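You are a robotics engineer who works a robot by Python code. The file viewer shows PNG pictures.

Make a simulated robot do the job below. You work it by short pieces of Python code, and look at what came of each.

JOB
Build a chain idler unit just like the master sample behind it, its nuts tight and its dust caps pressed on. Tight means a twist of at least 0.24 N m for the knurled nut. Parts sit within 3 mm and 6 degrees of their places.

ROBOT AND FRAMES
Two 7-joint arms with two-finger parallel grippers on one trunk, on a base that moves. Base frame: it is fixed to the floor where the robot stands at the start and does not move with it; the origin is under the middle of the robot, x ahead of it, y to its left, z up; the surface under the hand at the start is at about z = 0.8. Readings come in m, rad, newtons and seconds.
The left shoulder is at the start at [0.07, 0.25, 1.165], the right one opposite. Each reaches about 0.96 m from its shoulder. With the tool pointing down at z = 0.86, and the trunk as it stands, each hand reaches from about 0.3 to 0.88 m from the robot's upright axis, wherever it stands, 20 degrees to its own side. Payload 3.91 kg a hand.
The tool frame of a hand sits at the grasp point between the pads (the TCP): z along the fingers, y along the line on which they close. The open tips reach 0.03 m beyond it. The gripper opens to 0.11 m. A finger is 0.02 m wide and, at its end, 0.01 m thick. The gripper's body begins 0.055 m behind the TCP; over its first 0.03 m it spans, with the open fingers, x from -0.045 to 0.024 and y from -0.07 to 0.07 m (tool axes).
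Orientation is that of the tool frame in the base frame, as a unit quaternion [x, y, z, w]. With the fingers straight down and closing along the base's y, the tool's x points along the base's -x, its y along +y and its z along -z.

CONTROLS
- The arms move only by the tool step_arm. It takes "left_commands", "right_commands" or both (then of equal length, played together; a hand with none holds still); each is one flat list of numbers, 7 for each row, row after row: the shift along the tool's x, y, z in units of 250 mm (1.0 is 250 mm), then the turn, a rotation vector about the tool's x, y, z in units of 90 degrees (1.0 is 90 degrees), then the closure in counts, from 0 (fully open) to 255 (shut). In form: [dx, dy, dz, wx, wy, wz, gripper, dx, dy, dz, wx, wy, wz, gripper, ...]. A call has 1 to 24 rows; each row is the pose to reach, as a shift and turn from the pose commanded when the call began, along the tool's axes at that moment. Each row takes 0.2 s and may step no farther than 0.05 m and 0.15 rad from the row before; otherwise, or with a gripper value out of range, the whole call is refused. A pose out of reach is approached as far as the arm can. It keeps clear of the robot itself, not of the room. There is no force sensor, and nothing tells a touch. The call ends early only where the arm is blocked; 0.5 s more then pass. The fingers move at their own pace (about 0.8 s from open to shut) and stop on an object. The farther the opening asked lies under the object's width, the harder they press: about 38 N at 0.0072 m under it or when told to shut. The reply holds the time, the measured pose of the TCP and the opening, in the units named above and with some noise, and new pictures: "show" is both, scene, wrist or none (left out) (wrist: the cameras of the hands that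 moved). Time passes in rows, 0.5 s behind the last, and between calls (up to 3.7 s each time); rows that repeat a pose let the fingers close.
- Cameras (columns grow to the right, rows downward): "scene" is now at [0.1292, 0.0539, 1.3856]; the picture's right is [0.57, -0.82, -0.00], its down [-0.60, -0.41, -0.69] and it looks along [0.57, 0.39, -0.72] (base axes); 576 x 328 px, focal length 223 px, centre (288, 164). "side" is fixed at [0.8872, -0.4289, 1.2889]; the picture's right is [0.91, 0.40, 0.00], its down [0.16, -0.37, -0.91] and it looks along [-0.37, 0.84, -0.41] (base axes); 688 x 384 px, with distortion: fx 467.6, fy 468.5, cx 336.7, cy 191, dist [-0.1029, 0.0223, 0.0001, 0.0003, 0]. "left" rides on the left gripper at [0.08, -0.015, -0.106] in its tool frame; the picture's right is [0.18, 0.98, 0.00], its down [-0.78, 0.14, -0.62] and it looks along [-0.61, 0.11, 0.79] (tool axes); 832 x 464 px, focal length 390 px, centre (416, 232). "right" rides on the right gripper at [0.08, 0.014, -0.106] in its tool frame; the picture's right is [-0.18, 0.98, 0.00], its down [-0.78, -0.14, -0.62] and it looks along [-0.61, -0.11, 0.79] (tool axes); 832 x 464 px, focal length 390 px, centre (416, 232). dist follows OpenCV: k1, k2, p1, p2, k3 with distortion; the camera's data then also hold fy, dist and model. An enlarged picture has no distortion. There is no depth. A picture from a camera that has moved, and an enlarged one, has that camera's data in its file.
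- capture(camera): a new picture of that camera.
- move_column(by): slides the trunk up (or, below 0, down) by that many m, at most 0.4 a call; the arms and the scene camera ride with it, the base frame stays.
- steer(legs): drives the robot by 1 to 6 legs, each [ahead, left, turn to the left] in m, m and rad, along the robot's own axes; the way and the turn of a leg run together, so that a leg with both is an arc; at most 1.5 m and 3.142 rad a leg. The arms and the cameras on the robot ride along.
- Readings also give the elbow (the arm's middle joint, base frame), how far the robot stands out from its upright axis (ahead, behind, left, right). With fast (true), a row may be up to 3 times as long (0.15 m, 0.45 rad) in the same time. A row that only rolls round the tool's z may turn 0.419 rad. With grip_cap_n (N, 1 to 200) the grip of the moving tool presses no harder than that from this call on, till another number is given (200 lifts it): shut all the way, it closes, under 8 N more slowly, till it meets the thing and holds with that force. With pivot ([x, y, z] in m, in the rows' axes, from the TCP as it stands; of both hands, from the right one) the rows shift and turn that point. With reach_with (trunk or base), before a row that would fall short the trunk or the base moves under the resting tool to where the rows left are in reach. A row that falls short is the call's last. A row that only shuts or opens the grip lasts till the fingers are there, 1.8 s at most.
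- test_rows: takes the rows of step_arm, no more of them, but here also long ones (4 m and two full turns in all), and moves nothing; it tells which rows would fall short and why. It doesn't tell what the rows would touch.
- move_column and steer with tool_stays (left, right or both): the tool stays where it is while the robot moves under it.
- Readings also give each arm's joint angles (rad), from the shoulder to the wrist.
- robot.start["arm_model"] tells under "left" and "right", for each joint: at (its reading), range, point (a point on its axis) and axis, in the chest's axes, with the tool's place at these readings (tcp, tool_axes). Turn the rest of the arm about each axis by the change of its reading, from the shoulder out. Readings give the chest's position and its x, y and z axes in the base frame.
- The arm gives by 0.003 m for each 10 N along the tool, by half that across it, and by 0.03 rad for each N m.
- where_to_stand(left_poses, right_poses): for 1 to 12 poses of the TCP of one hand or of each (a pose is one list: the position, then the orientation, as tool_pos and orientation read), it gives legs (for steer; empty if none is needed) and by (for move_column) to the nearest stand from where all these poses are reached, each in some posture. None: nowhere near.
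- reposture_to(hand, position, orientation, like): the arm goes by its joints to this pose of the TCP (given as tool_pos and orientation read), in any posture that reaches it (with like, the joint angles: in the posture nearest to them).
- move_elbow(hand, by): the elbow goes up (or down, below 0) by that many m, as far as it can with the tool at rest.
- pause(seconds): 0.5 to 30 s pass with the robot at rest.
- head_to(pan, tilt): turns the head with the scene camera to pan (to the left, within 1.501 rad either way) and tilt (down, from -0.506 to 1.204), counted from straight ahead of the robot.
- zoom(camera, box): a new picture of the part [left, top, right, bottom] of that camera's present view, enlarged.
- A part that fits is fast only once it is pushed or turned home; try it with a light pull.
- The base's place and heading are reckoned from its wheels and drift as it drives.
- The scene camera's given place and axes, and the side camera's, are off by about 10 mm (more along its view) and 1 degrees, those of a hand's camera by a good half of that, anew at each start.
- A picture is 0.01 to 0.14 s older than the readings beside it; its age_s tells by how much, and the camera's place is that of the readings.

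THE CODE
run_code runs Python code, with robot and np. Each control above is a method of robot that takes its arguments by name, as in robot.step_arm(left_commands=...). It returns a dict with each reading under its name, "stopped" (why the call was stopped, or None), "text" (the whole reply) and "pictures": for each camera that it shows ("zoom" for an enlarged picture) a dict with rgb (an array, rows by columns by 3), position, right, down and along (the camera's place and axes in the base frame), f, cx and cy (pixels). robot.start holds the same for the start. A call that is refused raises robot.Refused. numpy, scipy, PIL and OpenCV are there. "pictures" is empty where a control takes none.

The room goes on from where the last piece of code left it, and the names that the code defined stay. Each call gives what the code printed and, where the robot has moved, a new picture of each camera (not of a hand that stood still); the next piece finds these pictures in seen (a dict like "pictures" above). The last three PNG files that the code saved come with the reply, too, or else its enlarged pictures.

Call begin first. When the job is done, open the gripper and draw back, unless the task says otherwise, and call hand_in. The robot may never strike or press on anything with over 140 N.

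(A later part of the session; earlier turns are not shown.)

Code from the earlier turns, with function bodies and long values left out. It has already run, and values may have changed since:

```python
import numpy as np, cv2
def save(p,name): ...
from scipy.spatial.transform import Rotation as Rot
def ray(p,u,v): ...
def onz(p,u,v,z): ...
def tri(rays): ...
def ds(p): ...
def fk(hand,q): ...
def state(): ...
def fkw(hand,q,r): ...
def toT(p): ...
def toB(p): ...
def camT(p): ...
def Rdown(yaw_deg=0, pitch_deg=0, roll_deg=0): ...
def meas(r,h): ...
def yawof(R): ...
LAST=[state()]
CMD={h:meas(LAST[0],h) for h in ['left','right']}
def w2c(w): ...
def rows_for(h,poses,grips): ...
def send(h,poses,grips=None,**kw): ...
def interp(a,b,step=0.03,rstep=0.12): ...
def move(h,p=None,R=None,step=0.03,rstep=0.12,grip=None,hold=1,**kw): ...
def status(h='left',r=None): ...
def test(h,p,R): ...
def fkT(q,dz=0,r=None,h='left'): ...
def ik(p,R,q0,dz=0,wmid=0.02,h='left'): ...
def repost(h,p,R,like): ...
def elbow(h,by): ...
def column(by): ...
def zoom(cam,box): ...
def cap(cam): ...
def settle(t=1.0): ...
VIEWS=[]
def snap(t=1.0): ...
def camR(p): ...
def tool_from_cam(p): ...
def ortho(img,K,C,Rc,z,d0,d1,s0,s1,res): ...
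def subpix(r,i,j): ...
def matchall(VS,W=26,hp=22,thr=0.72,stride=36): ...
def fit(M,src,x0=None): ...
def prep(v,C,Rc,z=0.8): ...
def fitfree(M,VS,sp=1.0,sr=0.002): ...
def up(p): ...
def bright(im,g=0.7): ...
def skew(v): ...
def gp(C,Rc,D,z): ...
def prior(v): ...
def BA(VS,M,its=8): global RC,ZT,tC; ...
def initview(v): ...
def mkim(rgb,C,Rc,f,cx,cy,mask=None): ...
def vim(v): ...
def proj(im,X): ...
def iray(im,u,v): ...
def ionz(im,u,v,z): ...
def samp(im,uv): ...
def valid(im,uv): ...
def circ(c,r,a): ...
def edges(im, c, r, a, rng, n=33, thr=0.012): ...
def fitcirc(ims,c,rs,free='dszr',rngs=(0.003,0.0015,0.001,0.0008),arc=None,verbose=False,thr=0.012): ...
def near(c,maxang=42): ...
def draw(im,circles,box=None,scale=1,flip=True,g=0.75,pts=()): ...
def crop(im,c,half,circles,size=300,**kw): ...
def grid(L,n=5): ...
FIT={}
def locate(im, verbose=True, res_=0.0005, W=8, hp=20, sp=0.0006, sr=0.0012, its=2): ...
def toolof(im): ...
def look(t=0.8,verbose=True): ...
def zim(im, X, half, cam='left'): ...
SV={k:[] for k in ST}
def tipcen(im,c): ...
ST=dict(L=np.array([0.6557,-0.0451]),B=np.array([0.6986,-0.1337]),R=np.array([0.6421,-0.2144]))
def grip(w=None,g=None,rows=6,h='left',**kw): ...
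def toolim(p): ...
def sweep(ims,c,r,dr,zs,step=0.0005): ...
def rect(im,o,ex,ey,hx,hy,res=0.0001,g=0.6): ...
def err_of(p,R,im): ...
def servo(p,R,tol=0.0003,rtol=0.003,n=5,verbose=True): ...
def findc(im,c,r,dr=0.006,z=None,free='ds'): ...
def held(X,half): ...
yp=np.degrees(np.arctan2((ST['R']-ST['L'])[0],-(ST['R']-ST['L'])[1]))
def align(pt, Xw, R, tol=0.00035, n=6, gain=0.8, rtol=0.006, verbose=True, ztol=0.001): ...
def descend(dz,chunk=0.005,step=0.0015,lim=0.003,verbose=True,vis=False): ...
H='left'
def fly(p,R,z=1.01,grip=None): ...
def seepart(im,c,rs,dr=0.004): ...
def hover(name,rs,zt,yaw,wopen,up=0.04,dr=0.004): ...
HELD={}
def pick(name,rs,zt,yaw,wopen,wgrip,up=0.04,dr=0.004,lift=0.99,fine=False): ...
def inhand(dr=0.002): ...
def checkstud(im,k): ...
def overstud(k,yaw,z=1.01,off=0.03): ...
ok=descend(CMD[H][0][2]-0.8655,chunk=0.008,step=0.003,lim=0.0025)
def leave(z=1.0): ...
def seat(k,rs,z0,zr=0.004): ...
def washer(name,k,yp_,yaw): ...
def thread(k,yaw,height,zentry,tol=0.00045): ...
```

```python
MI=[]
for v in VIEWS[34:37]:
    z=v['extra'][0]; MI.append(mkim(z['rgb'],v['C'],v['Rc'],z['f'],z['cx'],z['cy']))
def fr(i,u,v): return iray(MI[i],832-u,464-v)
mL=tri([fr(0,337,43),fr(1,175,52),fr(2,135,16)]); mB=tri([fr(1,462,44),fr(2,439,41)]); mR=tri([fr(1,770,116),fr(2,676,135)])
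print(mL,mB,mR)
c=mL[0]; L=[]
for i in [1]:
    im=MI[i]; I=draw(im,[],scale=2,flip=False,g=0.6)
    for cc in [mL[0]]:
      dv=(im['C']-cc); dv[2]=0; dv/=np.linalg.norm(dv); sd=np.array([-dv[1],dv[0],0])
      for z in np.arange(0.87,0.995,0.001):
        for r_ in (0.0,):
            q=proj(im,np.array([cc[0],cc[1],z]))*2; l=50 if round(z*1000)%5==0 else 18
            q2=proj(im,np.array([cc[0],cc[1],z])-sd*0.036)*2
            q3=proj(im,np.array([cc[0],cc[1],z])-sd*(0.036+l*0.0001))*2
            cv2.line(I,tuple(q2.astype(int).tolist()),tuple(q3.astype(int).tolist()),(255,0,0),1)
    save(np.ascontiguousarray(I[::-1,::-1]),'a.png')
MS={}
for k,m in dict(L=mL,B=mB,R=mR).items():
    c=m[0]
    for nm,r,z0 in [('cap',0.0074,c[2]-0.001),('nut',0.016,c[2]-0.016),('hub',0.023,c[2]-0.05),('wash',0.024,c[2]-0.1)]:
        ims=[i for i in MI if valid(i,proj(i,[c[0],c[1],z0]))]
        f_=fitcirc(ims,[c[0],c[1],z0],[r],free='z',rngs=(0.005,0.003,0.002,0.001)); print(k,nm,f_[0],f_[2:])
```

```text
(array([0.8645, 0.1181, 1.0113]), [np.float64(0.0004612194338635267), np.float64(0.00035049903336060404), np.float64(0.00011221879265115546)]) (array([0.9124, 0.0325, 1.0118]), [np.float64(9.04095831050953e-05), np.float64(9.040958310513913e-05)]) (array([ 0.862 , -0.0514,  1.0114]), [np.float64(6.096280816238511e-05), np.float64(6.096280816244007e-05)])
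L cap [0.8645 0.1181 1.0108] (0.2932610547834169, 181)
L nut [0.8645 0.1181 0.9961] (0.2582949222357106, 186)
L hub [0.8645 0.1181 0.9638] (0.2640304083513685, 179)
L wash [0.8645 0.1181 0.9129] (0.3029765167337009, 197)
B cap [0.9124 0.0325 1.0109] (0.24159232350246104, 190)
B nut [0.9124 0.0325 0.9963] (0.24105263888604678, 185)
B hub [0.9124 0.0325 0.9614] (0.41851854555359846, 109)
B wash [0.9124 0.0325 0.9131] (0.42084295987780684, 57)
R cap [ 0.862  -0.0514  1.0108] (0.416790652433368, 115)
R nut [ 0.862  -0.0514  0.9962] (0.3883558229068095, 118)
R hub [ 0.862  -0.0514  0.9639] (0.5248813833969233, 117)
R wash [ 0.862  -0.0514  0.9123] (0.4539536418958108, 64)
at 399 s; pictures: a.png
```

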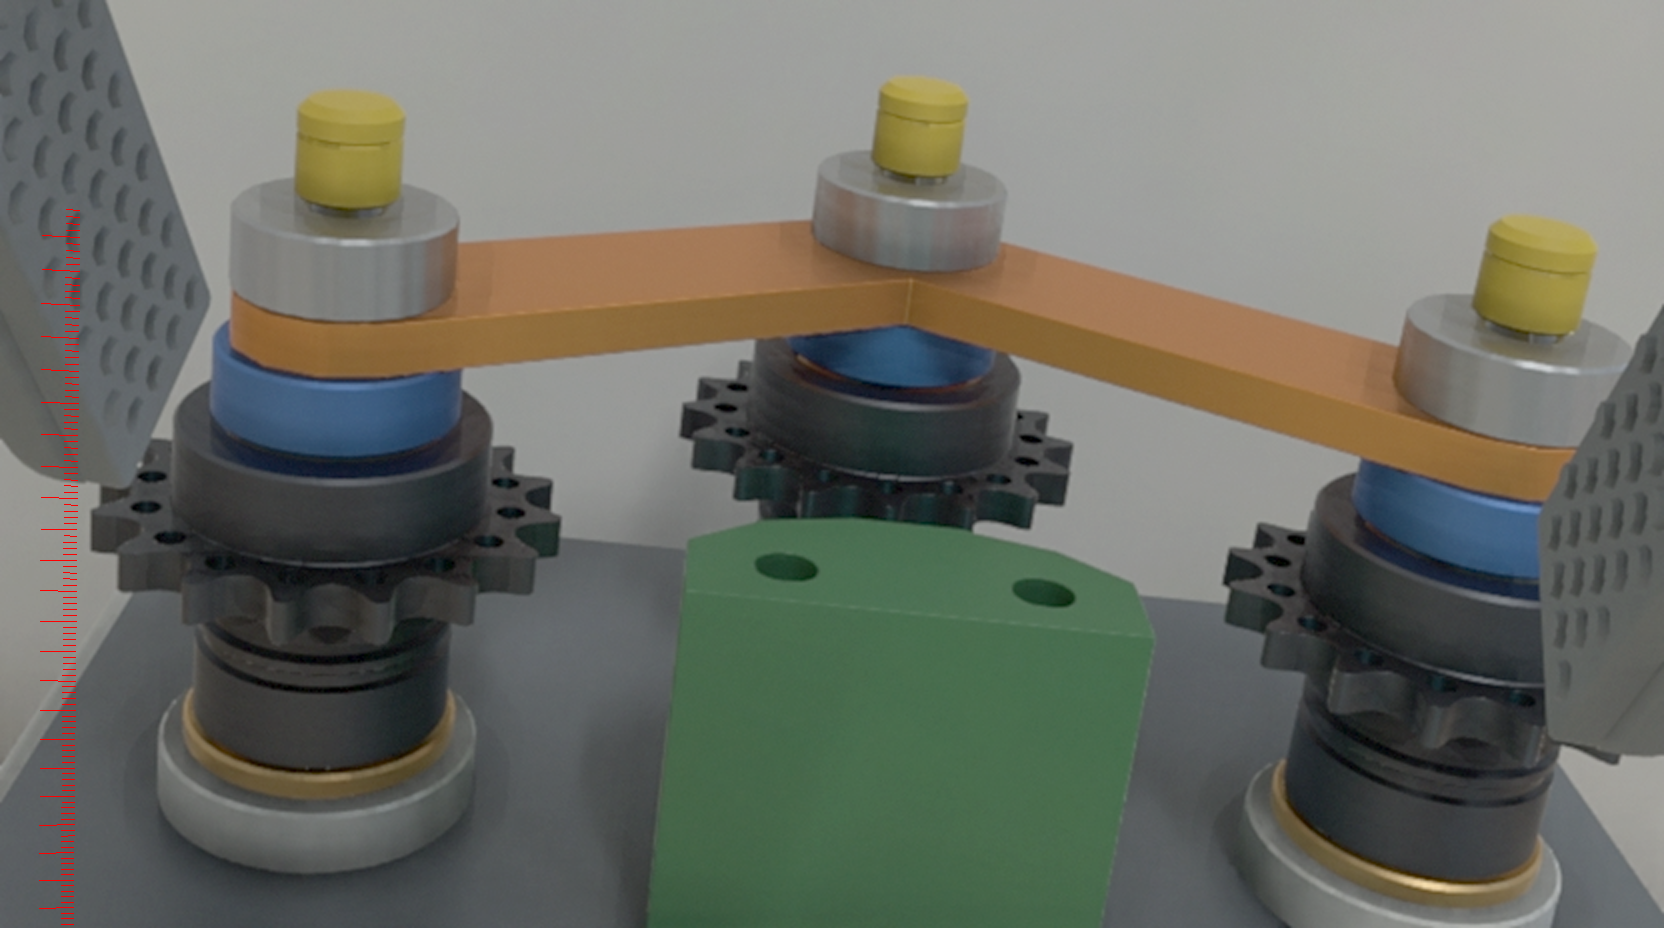

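```python
def thread(k,yaw,height,zentry,tol=0.00045):
    R=overstud(k,yaw); f_=inhand(); ax=HELD['R'][:,2].copy(); ax[1]=0; bot=HELD['top']+ax*height; HELD['bot']=bot
    R=R@Rot.from_euler('y',-np.arctan2(ax[0],ax[2])).as_matrix()
    p=np.r_[ST[k],0]-R@bot; p[2]=CMD[H][0][2]; move(H,p,R)
    if zentry<0.92:
        move(H,np.r_[ST[k],0.922]-R@bot,R,step=0.02); align(bot,np.r_[ST[k],0.922],R,tol=0.002,n=2,rtol=0.009,ztol=0.002)
        move(H,CMD[H][0]-[0,0,0.922-zentry],step=0.008)
    else: move(H,np.r_[ST[k],zentry]-R@bot,R,step=0.015)
    return align(bot,np.r_[ST[k],zentry],R,tol=tol,gain=0.7)
pick('u2',[0.0102],0.861,-15,0.052,0.020,up=0.05,lift=1.01)
thread('R',-15,0.0529,0.889)
ok=descend(0.015,chunk=0.003,vis=True,lim=0.002)
save(zoom('side',[300,235,390,335]),'c.png')
```

```text
left pos [0.5451 0.2626 0.9135] yaw -15.2 err mm [-0.2  -0.81  2.5 ] deg [-0.11  0.04 -0.23] w 0.0517 elb [0.364 0.524 1.302] q [ 0.95  1.65 -1.64  2.26  1.13 -1.02  0.77]
  locate n 333 med 0.1 dC [ 0.1  -0.25 -0.69] dR [-0.5  0.7 -0.4]
  part at [0.5453 0.2635 0.8533] shift mm [-0.03  0.    0.  ] res 0.050295645645066604 n 72
  align n=174 err mm [-1.03 -1.42 -0.81] mrad [ 1.8 -1.   4.1]
  align n=167 err mm [ 0.22  0.02 -0.26] mrad [ 0.9 -1.5 -4.9]
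  part at [0.5453 0.2634 0.8533] shift mm [ 0.04 -0.03  0.  ] res 0.04030947159993758 n 72
  gripped w 0.0305 tcp [0.5456 0.263  0.8604]
  in hand [ 0.1678 -0.0635  7.1315] expected [0.4395 0.     7.1315] res 0.06341122988900733 n 70 | free z [ 0.7083 -0.1292  6.3821] w 0.0305
  locate n 575 med 0.06 dC [ 0.26 -0.01 -1.17] dR [-0.5 -0.6  0.6]
  plate check [('tipR', [0.17, 0.04]), ('h1', [0.12, 0.01])]
  in hand [ 0.1793 -0.063   7.1315] expected [ 0.1678 -0.0635  7.1315] res 0.061609217920451445 n 72 | free z [ 0.6738 -0.1233  6.4308] w 0.0305
  align n=498 err mm [-0.01  0.3  -0.28] mrad [-0.4 -1.3  3.3]
  align n=362 err mm [-0.16  0.09 -0.94] mrad [-0.4 -0.6  3.4]
  down [(np.float64(0.9463), [0.7, -0.3, 0.3]), (np.float64(0.9441), [0.5, -0.6, 1.1]), (np.float64(0.9409), [0.6, -0.2, 0.8]), (np.float64(0.9385), [0.8, -0.3, 1.5]), (np.float64(0.9341), [0.7, -0.3, 0.1])]
at 431 s; pictures: scene, left, side, a.png, b.png, c.png
```

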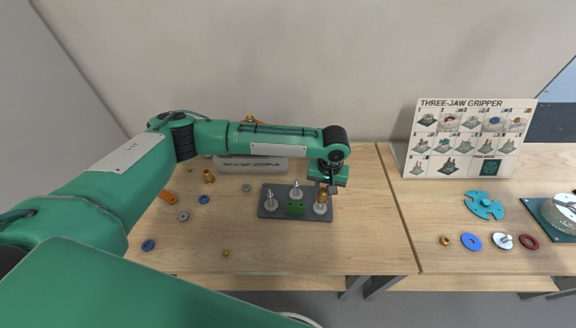

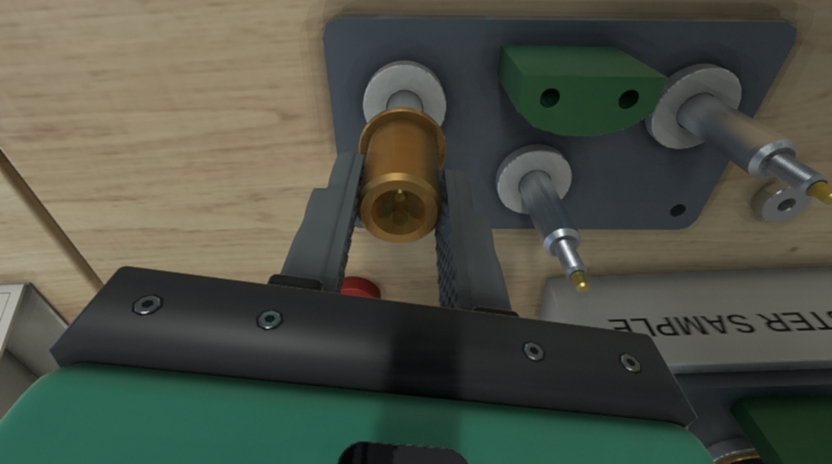

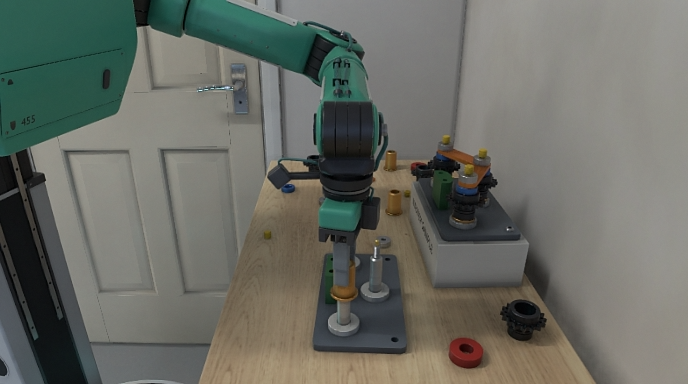

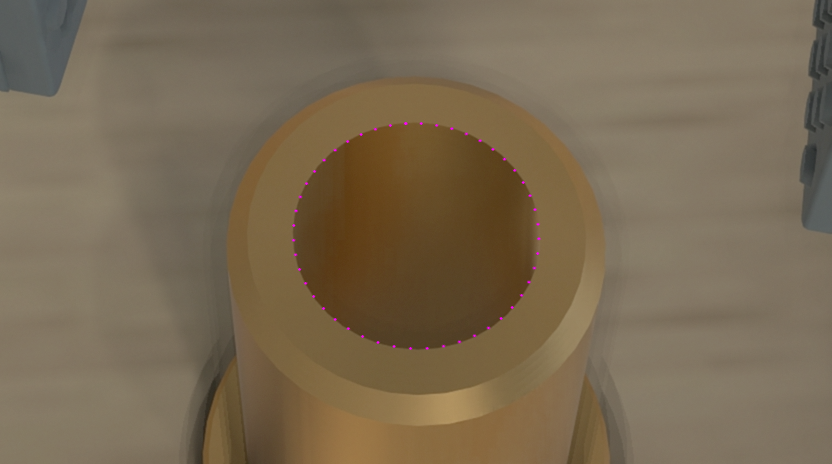

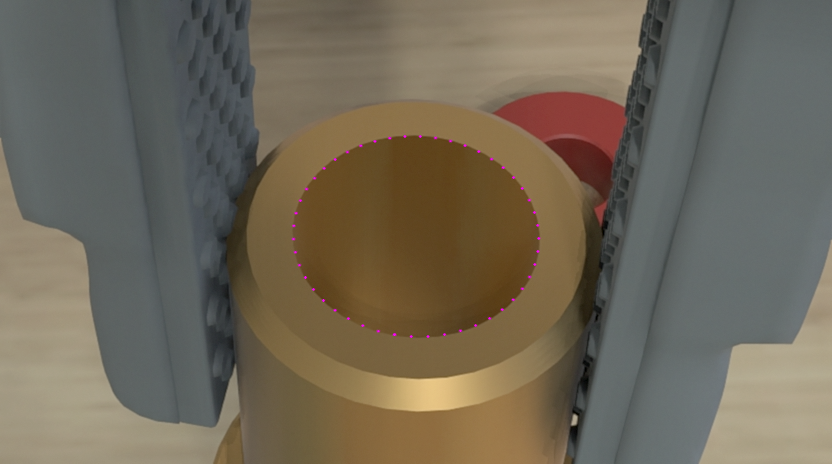

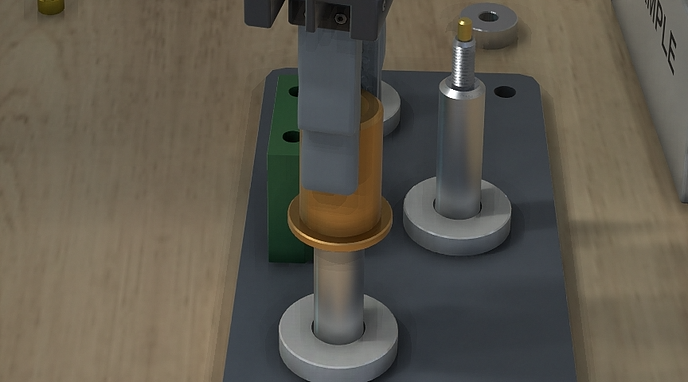

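```python
def setdown(zseat,wopen,push=0.0015):
    zt=zseat+HELD['bot'][2]
    d=CMD[H][0][2]-(zt+0.005)
    if d>0: assert descend(d,chunk=0.008,step=0.003,lim=0.0035)
    descend(CMD[H][0][2]-(zt-push),chunk=0.0035,vis=True,lim=0.003)
    p_,R_=toolof(look(0.5,verbose=False)); zb=(p_+R_@HELD['bot'])[2]; print('  underside at %.4f'%zb,'seat',zseat)
    assert zb<zseat+0.0015
    grip(wopen); leave()
setdown(0.822,0.042)
seat('R',[0.0142,0.0102],0.875);
```

```text
down [(np.float64(0.9284), [0.4, 0.4, 2.2]), (np.float64(0.9185), [0.7, -0.1, 0.1]), (np.float64(0.9111), [0.8, 0.8, 0.6]), (np.float64(0.9025), [0.9, 0.4, -0.2]), (np.float64(0.8959), [-0.2, -0.6, 1.0]), (np.float64(0.8884), [0.6, 0.2, 1.4])]
  down [(np.float64(0.8843), [0.4, 0.2, 0.5]), (np.float64(0.8823), [0.3, 0.1, 1.8])]
  underside at 0.8223 seat 0.822
  locate n 557 med 0.06 dC [ 0.12 -0.72  0.15] dR [ 1.8 -0.7 -0.3]
  seat R top z 0.8768 expected 0.875 score 0.086
at 444 s; pictures: scene, left, side, c.png
```

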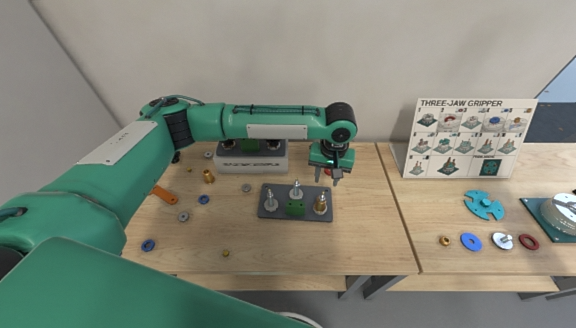

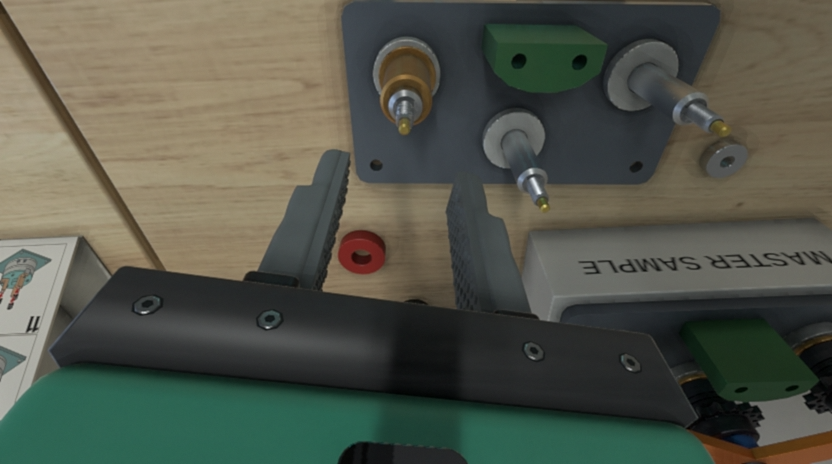

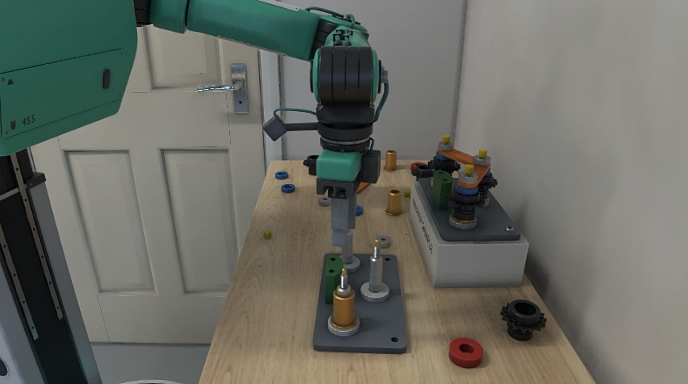

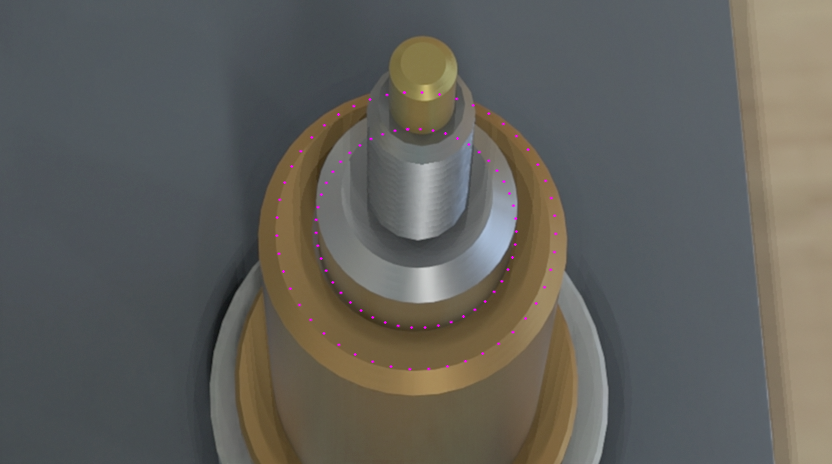

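```python
def bush(name,k,yp_,yaw):
    pick(name,[0.0102],0.861,yp_,0.052,0.020,up=0.05,lift=1.02)
    move(H,[0.70,min(CMD[H][0][1],0.25),1.02],Rdown(-10),step=0.035,hold=0)
    thread(k,yaw,0.0529,0.889)
    assert descend(0.012,chunk=0.003,vis=True,lim=0.0025)
    setdown(0.822,0.042); seat(k,[0.0142,0.0102],0.875)
move(H,[0.69,0.18,1.02],Rdown(-30),step=0.035)
bush('u1','B',-45,-8)
```

```text
left pos [0.7786 0.2004 0.9122] yaw -45.1 err mm [0.18 0.01 1.2 ] deg [ 0.03 -0.16 -0.12] w 0.0517 elb [0.514 0.434 1.222] q [ 1.07  1.17 -1.44  1.63  1.35 -1.26  0.  ]
  locate n 311 med 0.11 dC [-0.19  0.11 -0.3 ] dR [0.8 0.3 0.1]
  part at [0.7783 0.2004 0.8533] shift mm [-0.09  0.01  0.  ] res 0.04182880241649159 n 72
  align n=213 err mm [-0.84  0.92  0.  ] mrad [-2.1  1.8  1.3]
  align n=213 err mm [-0.38 -0.4   0.54] mrad [-0.7  2.5  1.3]
  part at [0.7783 0.2005 0.8533] shift mm [-0.01  0.09  0.  ] res 0.049466202239376034 n 72
  gripped w 0.0307 tcp [0.7782 0.2002 0.8619]
  in hand [-0.1359  0.0043  8.6297] expected [-0.0183  0.      8.6297] res 0.05491111894965258 n 72 | free z [ 0.3059 -0.0503  7.9982] w 0.0307
  locate n 704 med 0.06 dC [-0.74 -0.31  0.24] dR [-0.1  0.2 -0.4]
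  plate check [('tipB', [0.1, -0.04]), ('h1', [0.02, 0.13]), ('h2', [0.08, -0.16])]
  in hand [-0.1613  0.0009  8.6297] expected [-0.1359  0.0043  8.6297] res 0.051182782074018704 n 72 | free z [ 0.2577 -0.051   8.0305] w 0.0307
  align n=616 err mm [ 0.01  1.15 -0.29] mrad [ 2.4 -1.4 -1. ]
  align n=456 err mm [-0.13  0.37 -0.08] mrad [ 2.4 -1.2 -1. ]
  down [(np.float64(0.9485), [0.8, 0.3, 1.0]), (np.float64(0.9452), [0.3, -0.1, 0.7]), (np.float64(0.9426), [0.2, -0.2, 1.1]), (np.float64(0.9396), [0.2, -0.2, 1.1])]
  down [(np.float64(0.9315), [-0.2, -1.0, 0.1]), (np.float64(0.9245), [0.2, -0.4, 0.3]), (np.float64(0.9166), [0.1, -0.3, -0.5]), (np.float64(0.9097), [-1.1, 0.4, -0.3]), (np.float64(0.9047), [0.0, -1.2, 1.9]), (np.float64(0.8964), [1.3, -0.3, 0.7]), (np.float64(0.8893), [0.2, 0.2, 0.8])]
  down [(np.float64(0.8868), [0.6, 0.1, 1.5]), (np.float64(0.8837), [0.3, -0.2, 1.6])]
  underside at 0.8220 seat 0.822
  locate n 741 med 0.06 dC [-0.74  0.53 -0.04] dR [ 0.9  0.4 -1.8]
  seat B top z 0.8752 expected 0.875 score 0.077
at 490 s; pictures: scene, left, side, a.png, b.png, c.png
```

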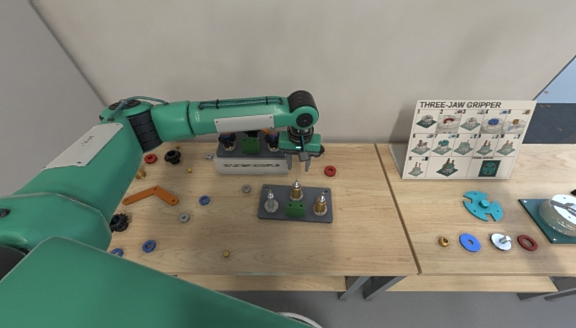

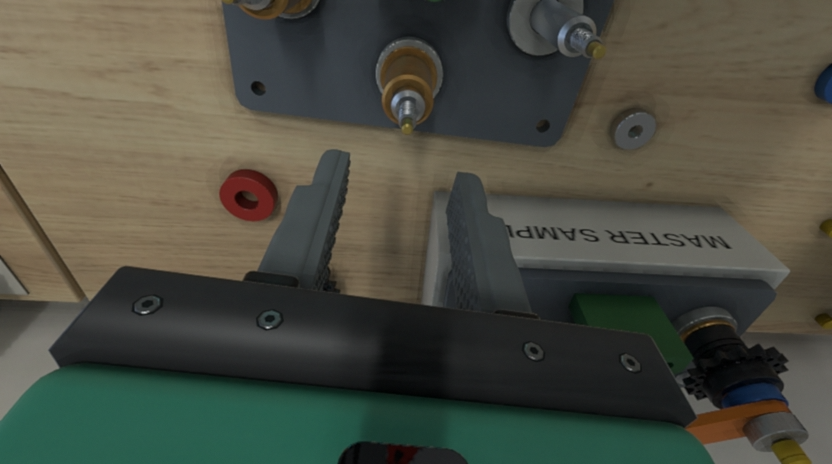

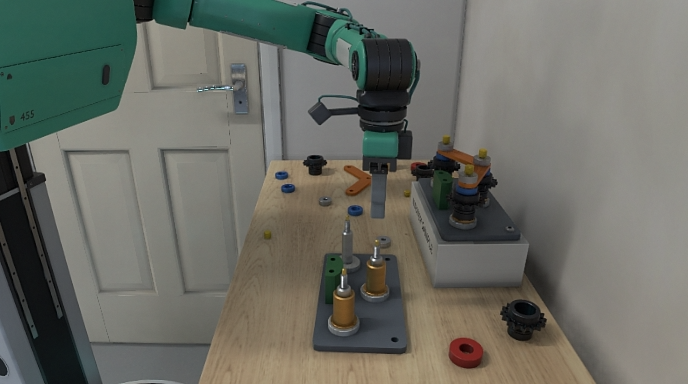

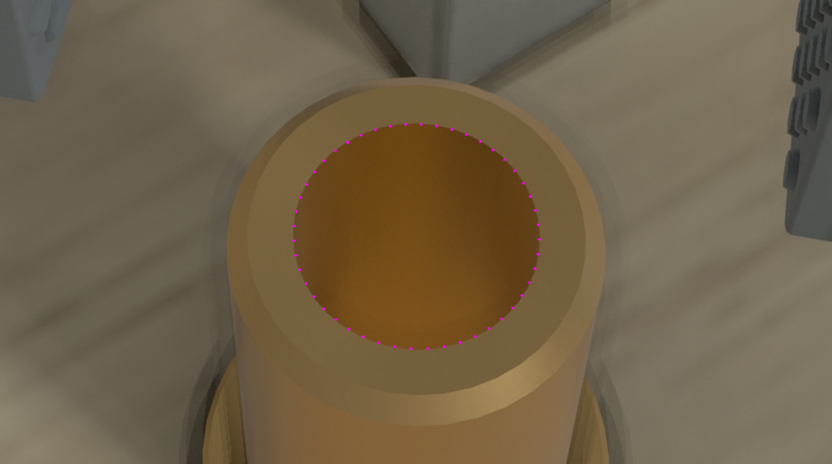

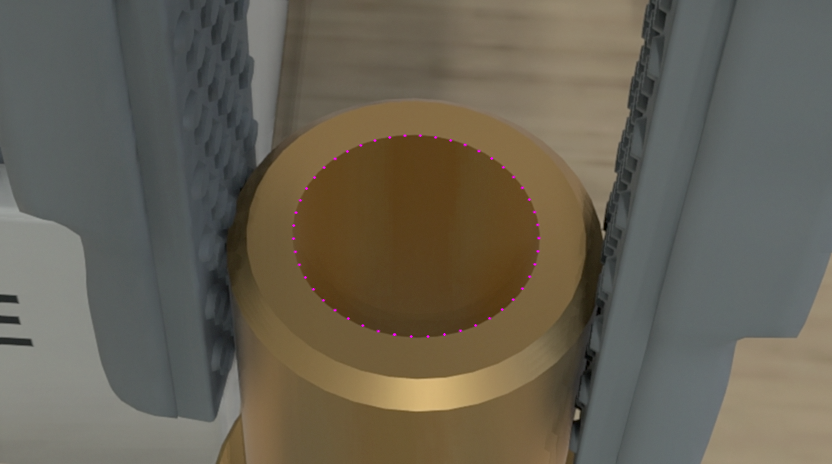

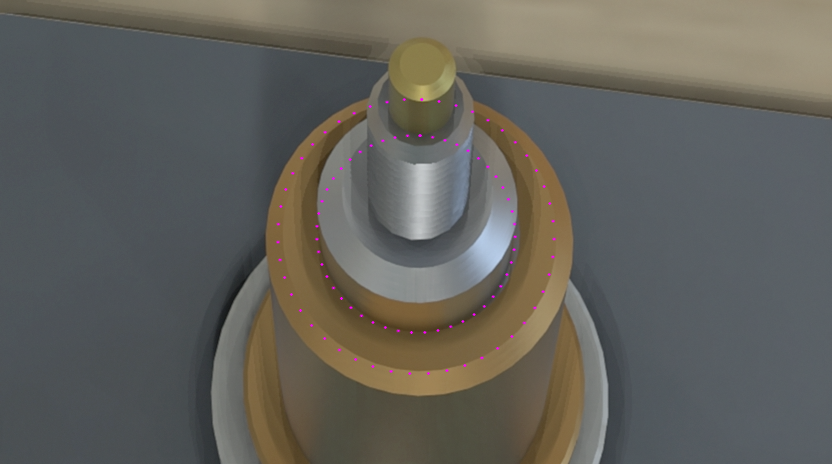

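```python
move(H,[0.70,0.25,1.02],Rdown(-10),step=0.035); status(); print(LAST[0]['chest position'])
print(test(H,[0.808,0.484,0.861],Rdown(-10))['text'])
bush('u3','L',-10,5)
```

```text
left pos [0.6998 0.2502 1.0223] yaw -10.0 err mm [-0.2   0.22  2.3 ] deg [-0.22  0.07 -0.04] w 0.0417 elb [0.43  0.499 1.281] q [ 1.14  1.47 -1.35  1.96  1.45 -1.39  0.63]
[0.1451, -0.0206, 1.3018]
every row is in reach
left pos [0.8086 0.4843 0.9123] yaw -10.0 err mm [0.11 0.33 1.3 ] deg [-0.18  0.18 -0.04] w 0.0517 elb [0.463 0.478 1.245] q [ 0.98  1.34 -1.37  1.09  1.63 -1.18 -0.14]
  locate n 241 med 0.06 dC [ 0.11 -0.1  -0.56] dR [ 0.5  0.1 -0.2]
  part at [0.8085 0.484  0.8532] shift mm [0.   0.01 0.  ] res 0.03822572878775087 n 72
  align n=181 err mm [-0.41  1.29 -0.21] mrad [ 3.2 -1.7 -0.5]
  align n=181 err mm [-0.46  0.13  0.06] mrad [ 4.7 -2.3  0. ]
  part at [0.8084 0.4841 0.8532] shift mm [-0.05  0.05  0.  ] res 0.029851327669271933 n 72
  gripped w 0.0306 tcp [0.8084 0.4837 0.8615]
  in hand [ 0.4392 -0.016   8.2924] expected [-0.0401  0.      8.2924] res 0.0589546978497571 n 72 | free z [ 0.9287 -0.0743  7.5917] w 0.0306
  locate n 795 med 0.07 dC [0.15 0.77 0.45] dR [ 0.4 -0.6 -0.5]
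  plate check [('tipL', [-0.03, 0.03]), ('h2', [0.08, -0.1])]
  in hand [ 0.4235 -0.0131  8.2924] expected [ 0.4392 -0.016   8.2924] res 0.053973011283422676 n 72 | free z [ 0.8688 -0.069   7.653 ] w 0.0306
  align n=546 err mm [-1.03  0.33 -1.44] mrad [-0.7 -2.4  1.8]
  align n=285 err mm [-0.05  0.28 -1.26] mrad [-0.4 -2.3  2. ]
  align n=302 err mm [-0.75  0.37 -0.55] mrad [-0.4 -3.3  1.8]
  align n=332 err mm [-0.41  0.08  0.01] mrad [-0.5 -3.   1.7]
  down [(np.float64(0.947), [0.6, 0.3, 1.1]), (np.float64(0.9441), [0.3, -0.2, 1.2]), (np.float64(0.9411), [0.3, -0.2, 1.2]), (np.float64(0.9383), [0.3, -0.5, 1.4])]
  down [(np.float64(0.9313), [1.0, -0.6, 1.3]), (np.float64(0.9237), [0.5, 0.7, 0.7]), (np.float64(0.9181), [0.5, 0.4, 2.1]), (np.float64(0.9104), [0.6, -0.1, 1.3]), (np.float64(0.9025), [-0.4, -0.6, 0.4]), (np.float64(0.8958), [0.5, 0.1, 0.6]), (np.float64(0.8891), [0.1, -1.4, 0.9])]
  down [(np.float64(0.8861), [0.3, -0.6, 1.2]), (np.float64(0.8835), [0.3, -0.6, 1.8])]
  underside at 0.8223 seat 0.822
  locate n 686 med 0.08 dC [-0.82 -0.01 -0.34] dR [ 0.   1.1 -1.2]
  seat L top z 0.8738 expected 0.875 score 0.097
at 540 s; pictures: scene, left, side, a.png, b.png, c.png
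```

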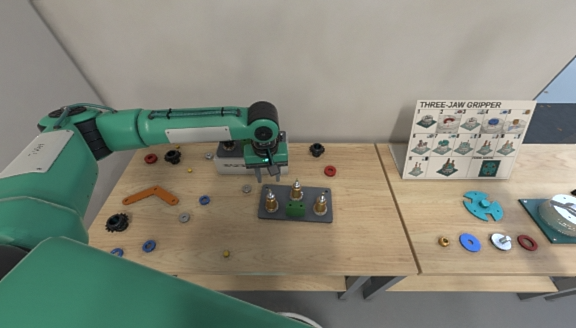

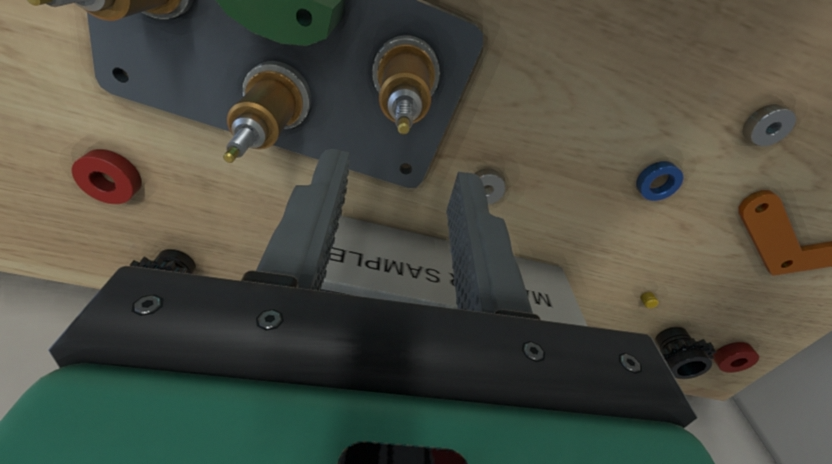

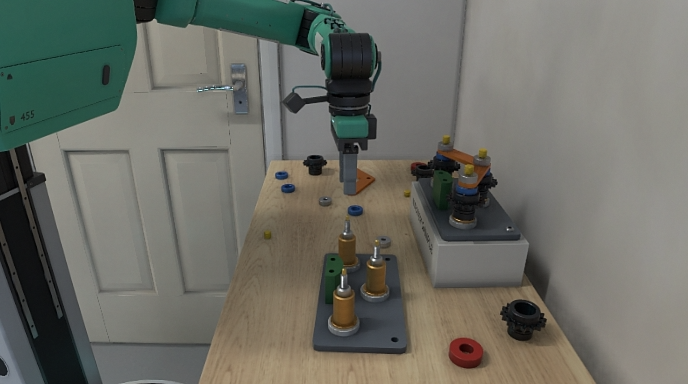

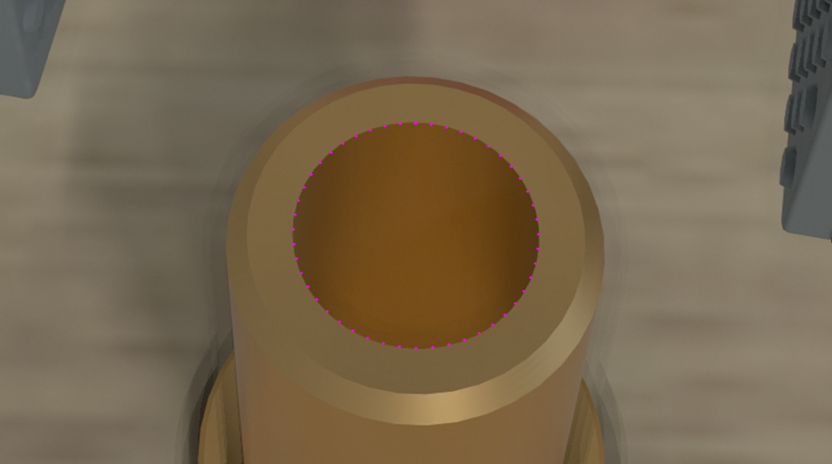

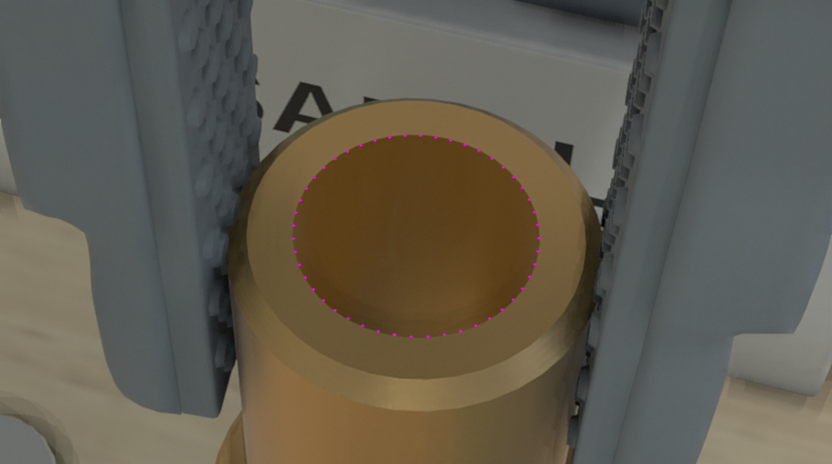

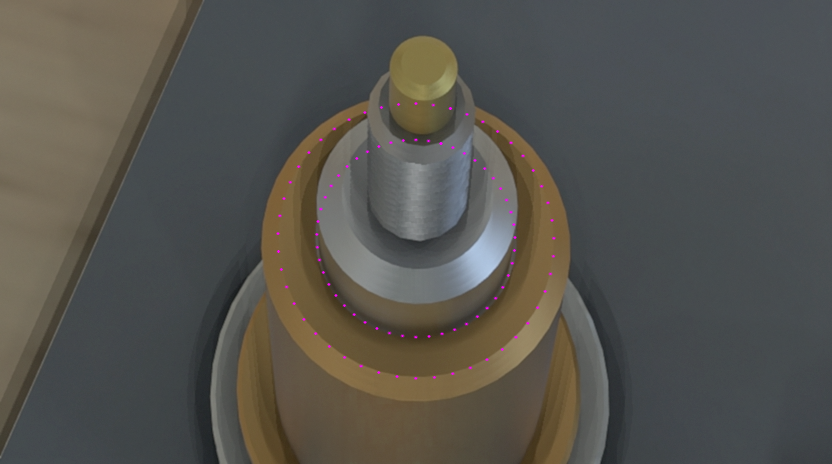

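```python
im=SV['B'][1]; c=FIT['k3'][0]
I=draw(im,[([c[0],c[1],0.8478],0.0161),([c[0],c[1],0.8475],0.023),([c[0],c[1],0.836],0.023,(0,255,0)),([c[0],c[1],0.834],0.034,(0,255,255)),([c[0],c[1],0.8004],0.020)],box=[0,0,400,464],scale=2,g=0.5); save(I,'a.png')
ex=np.array([0,-1.,0]);ey=np.array([1.,0,0])
L=[]
for i,m in [(0,mL),(1,mL),(1,mB),(2,mR)]:
    L.append(rect(MI[i],np.array([m[0][0],m[0][1],0.950]),ex,ey,0.04,0.04,res=0.0002,g=0.45))
for n,vi in [('k2',26),('k2',25),('k1',28),('k1',29)]:
    c=FIT[n][0]; L.append(rect(vim(VIEWS[vi]),np.array([c[0],c[1],0.834]),ex,ey,0.04,0.04,res=0.0002,g=0.45))
save(grid(L,4),'b.png')
```

```text
at 540 s; pictures: a.png, b.png
```

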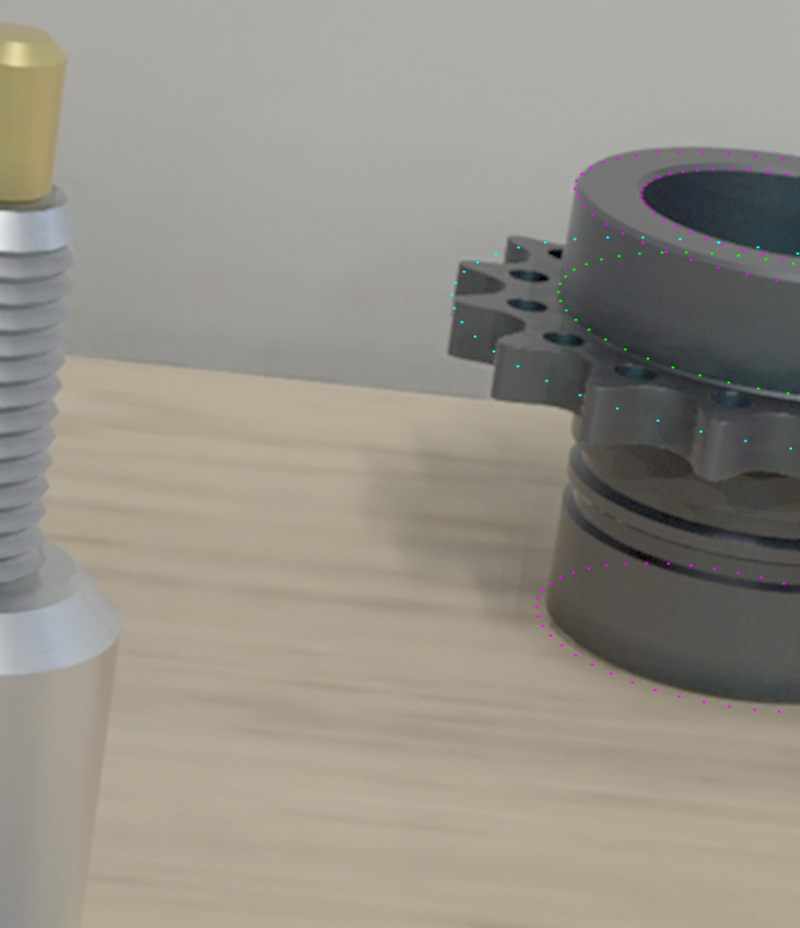

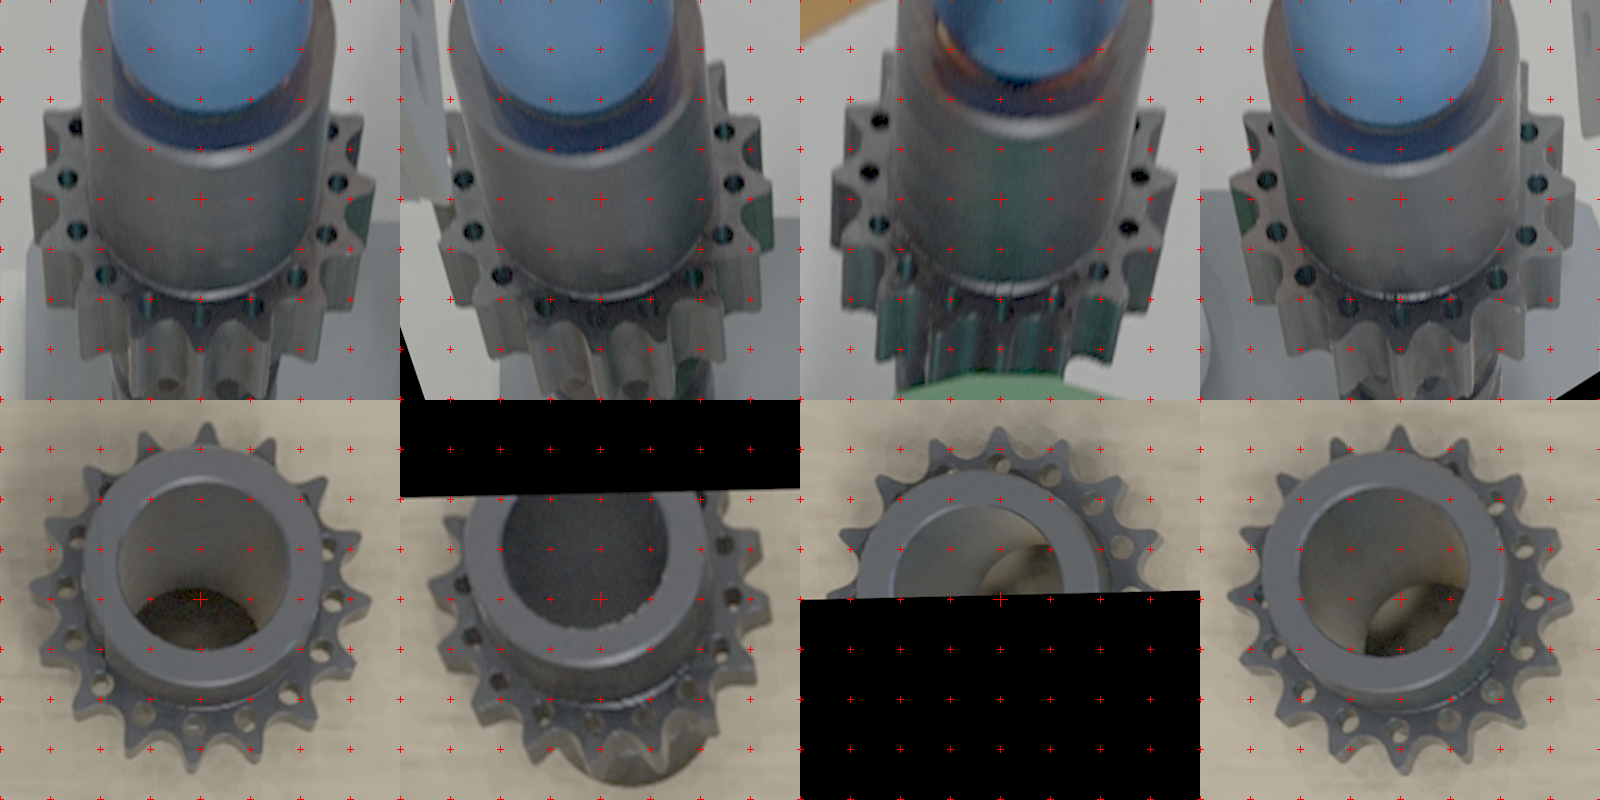

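```python
def phase(im,c,z):
    a=np.linspace(0,2*np.pi,320,endpoint=False); out=0
    for r in (0.0315,0.0325):
        uv=proj(im,circ([c[0],c[1],z],r,a)); I=samp(im,uv[None])[0]; s_=I[:,2]-I[:,0]; ok=valid(im,uv)
        out+=(((s_-s_[ok].mean())*ok)*np.exp(1j*16*a)).sum()
    return np.degrees(np.angle(out))/16
def getsprocket(name,yp_):
    c,im=hover(name,[0.0161],0.868,yp_,0.066,up=0.07); z=zim(im,c,0.045); ph=phase(z,c,0.8355); FIT[name]=(c,)+tuple(FIT[name][1:]); print('  phase',ph)
    global fly
    f0=fly; fly=lambda p,R,z=None,grip=None: move(H,p,R,step=0.02,grip=grip)
    try: pick(name,[0.0161],0.868,yp_,0.066,0.034,up=0.04,lift=1.02)
    finally: fly=f0
    HELD['ph']=ph-yp_
def spyaw(y0):
    d=(yp-HELD['ph']-y0+11.25)%22.5-11.25; return y0+d
move(H,[0.62,0.25,1.02],Rdown(-10),step=0.035)
print(test(H,[0.59,0.455,0.868],Rdown(-10))['text'])
getsprocket('k1',-10); status()
```

```text
every row is in reach
left pos [0.5909 0.4538 0.9388] yaw -10.0 err mm [ 1.3  -1.18  0.8 ] deg [-0.11  0.04 -0.04] w 0.0666 elb [0.3   0.532 1.345] q [ 1.04  1.85 -1.66  1.88  1.53 -0.95  0.16]
  locate n 291 med 0.08 dC [-0.34 -0.66 -0.35] dR [ 0.3  0.6 -0.3]
  part at [0.5897 0.4551 0.8476] shift mm [0.11 0.06 0.  ] res 0.06827566936212087 n 65
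  phase -0.291979660648625
left pos [0.5919 0.4544 0.9077] yaw -10.2 err mm [ 2.12 -0.69 -0.3 ] deg [-0.14 -0.07 -0.15] w 0.0666 elb [0.315 0.532 1.335] q [ 1.    1.8  -1.7   1.84  1.51 -0.87  0.17]
  locate n 209 med 0.08 dC [ 0.05 -0.13  0.1 ] dR [0.4 0.2 0.5]
  part at [0.5897 0.4551 0.8476] shift mm [-0.09  0.    0.  ] res 0.07648434252864947 n 69
  align n=174 err mm [-0.39  0.15 -1.36] mrad [2.1 1.8 1.6]
  align n=171 err mm [-0.14  0.21  0.17] mrad [2.4 1.7 1.6]
  part at [0.5897 0.4551 0.8476] shift mm [0.03 0.05 0.  ] res 0.06617353033977133 n 67
  gripped w 0.0448 tcp [0.5896 0.4557 0.8685]
  in hand [-0.2936  0.0143 20.8874] expected [-0.1362  0.     20.8874] res 0.11472832551815901 n 70 | free z [ 0.2583 -0.0899 20.0378] w 0.0448
left pos [0.5868 0.4555 1.021 ] yaw -10.0 err mm [-1.88 -1.16  1.  ] deg [-0.14 -0.07 -0.04] w 0.0448 elb [0.255 0.536 1.359] q [ 1.13  1.96 -1.54  1.95  1.59 -1.15  0.11]
at 556 s; pictures: scene, left, side, a.png, b.png
```

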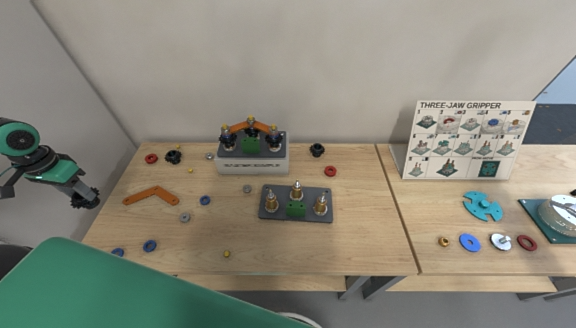

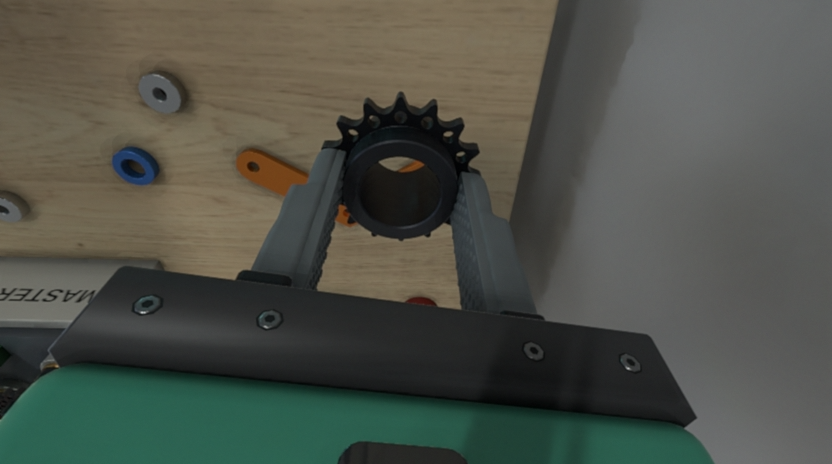

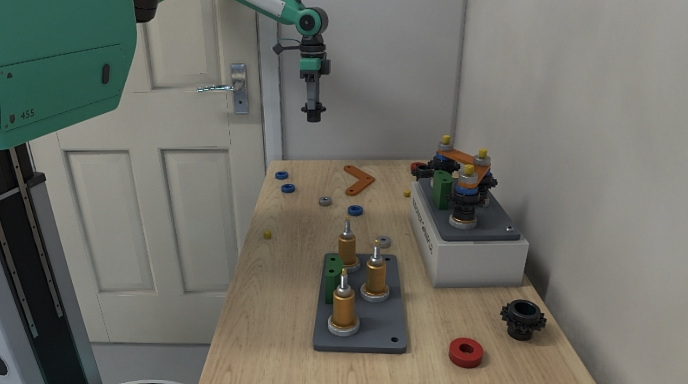

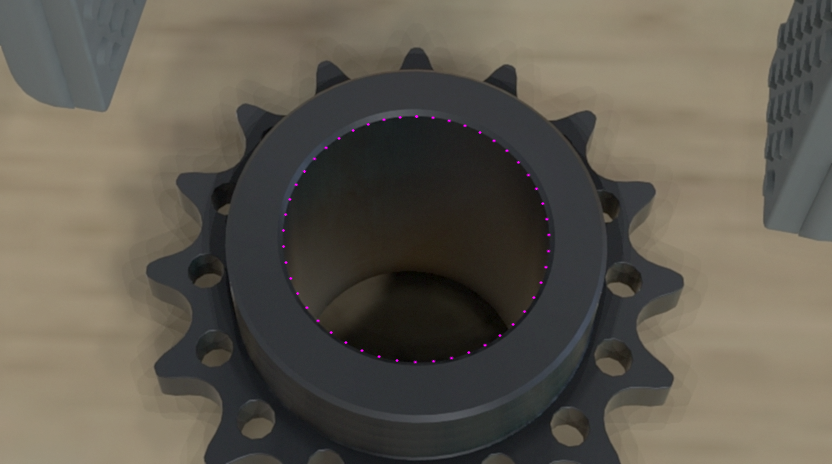

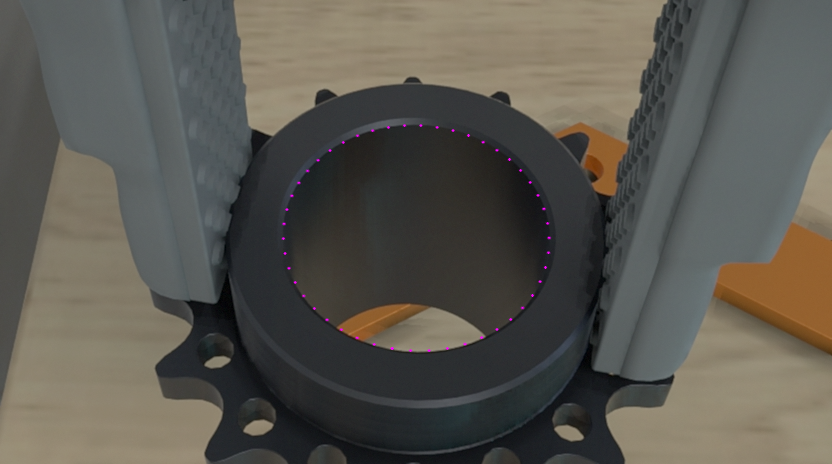

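```python
move(H,[0.64,0.25,1.02],Rdown(-10),step=0.035,hold=0)
y_=spyaw(-12); print(y_)
thread('R',y_,0.0472,0.878)
ok=descend(0.015,chunk=0.003,vis=True,lim=0.0025)
save(zoom('side',[300,235,390,335]),'c.png')
```

```text
-14.300772523596681
  locate n 499 med 0.05 dC [ 0.02 -0.1  -0.4 ] dR [1.5 0.5 0.7]
  plate check [('tipR', [0.14, 0.04]), ('h1', [0.09, 0.01])]
  in hand [-0.2851  0.0203 20.8874] expected [-0.2936  0.0143 20.8874] res 0.09200291042455594 n 68 | free z [ 0.2579 -0.0919 20.0803] w 0.0448
  align n=501 err mm [ 0.58  0.58 -1.07] mrad [ 2.2 -4.5  2.5]
  align n=333 err mm [ 0.04  0.53 -0.56] mrad [0.6 1.6 2.4]
  align n=336 err mm [ 0.01  0.54 -0.59] mrad [0.6 1.7 2.4]
  align n=335 err mm [ 0.29 -0.27  0.28] mrad [0.8 2.2 2.3]
  down [(np.float64(0.9431), [1.0, -0.6, 0.8]), (np.float64(0.94), [-0.0, -0.0, 0.8]), (np.float64(0.9374), [0.1, 0.1, 1.2]), (np.float64(0.9335), [0.1, 0.0, 0.2]), (np.float64(0.9317), [-0.3, -0.4, 1.4])]
at 577 s; pictures: scene, left, side, b.png, c.png
```

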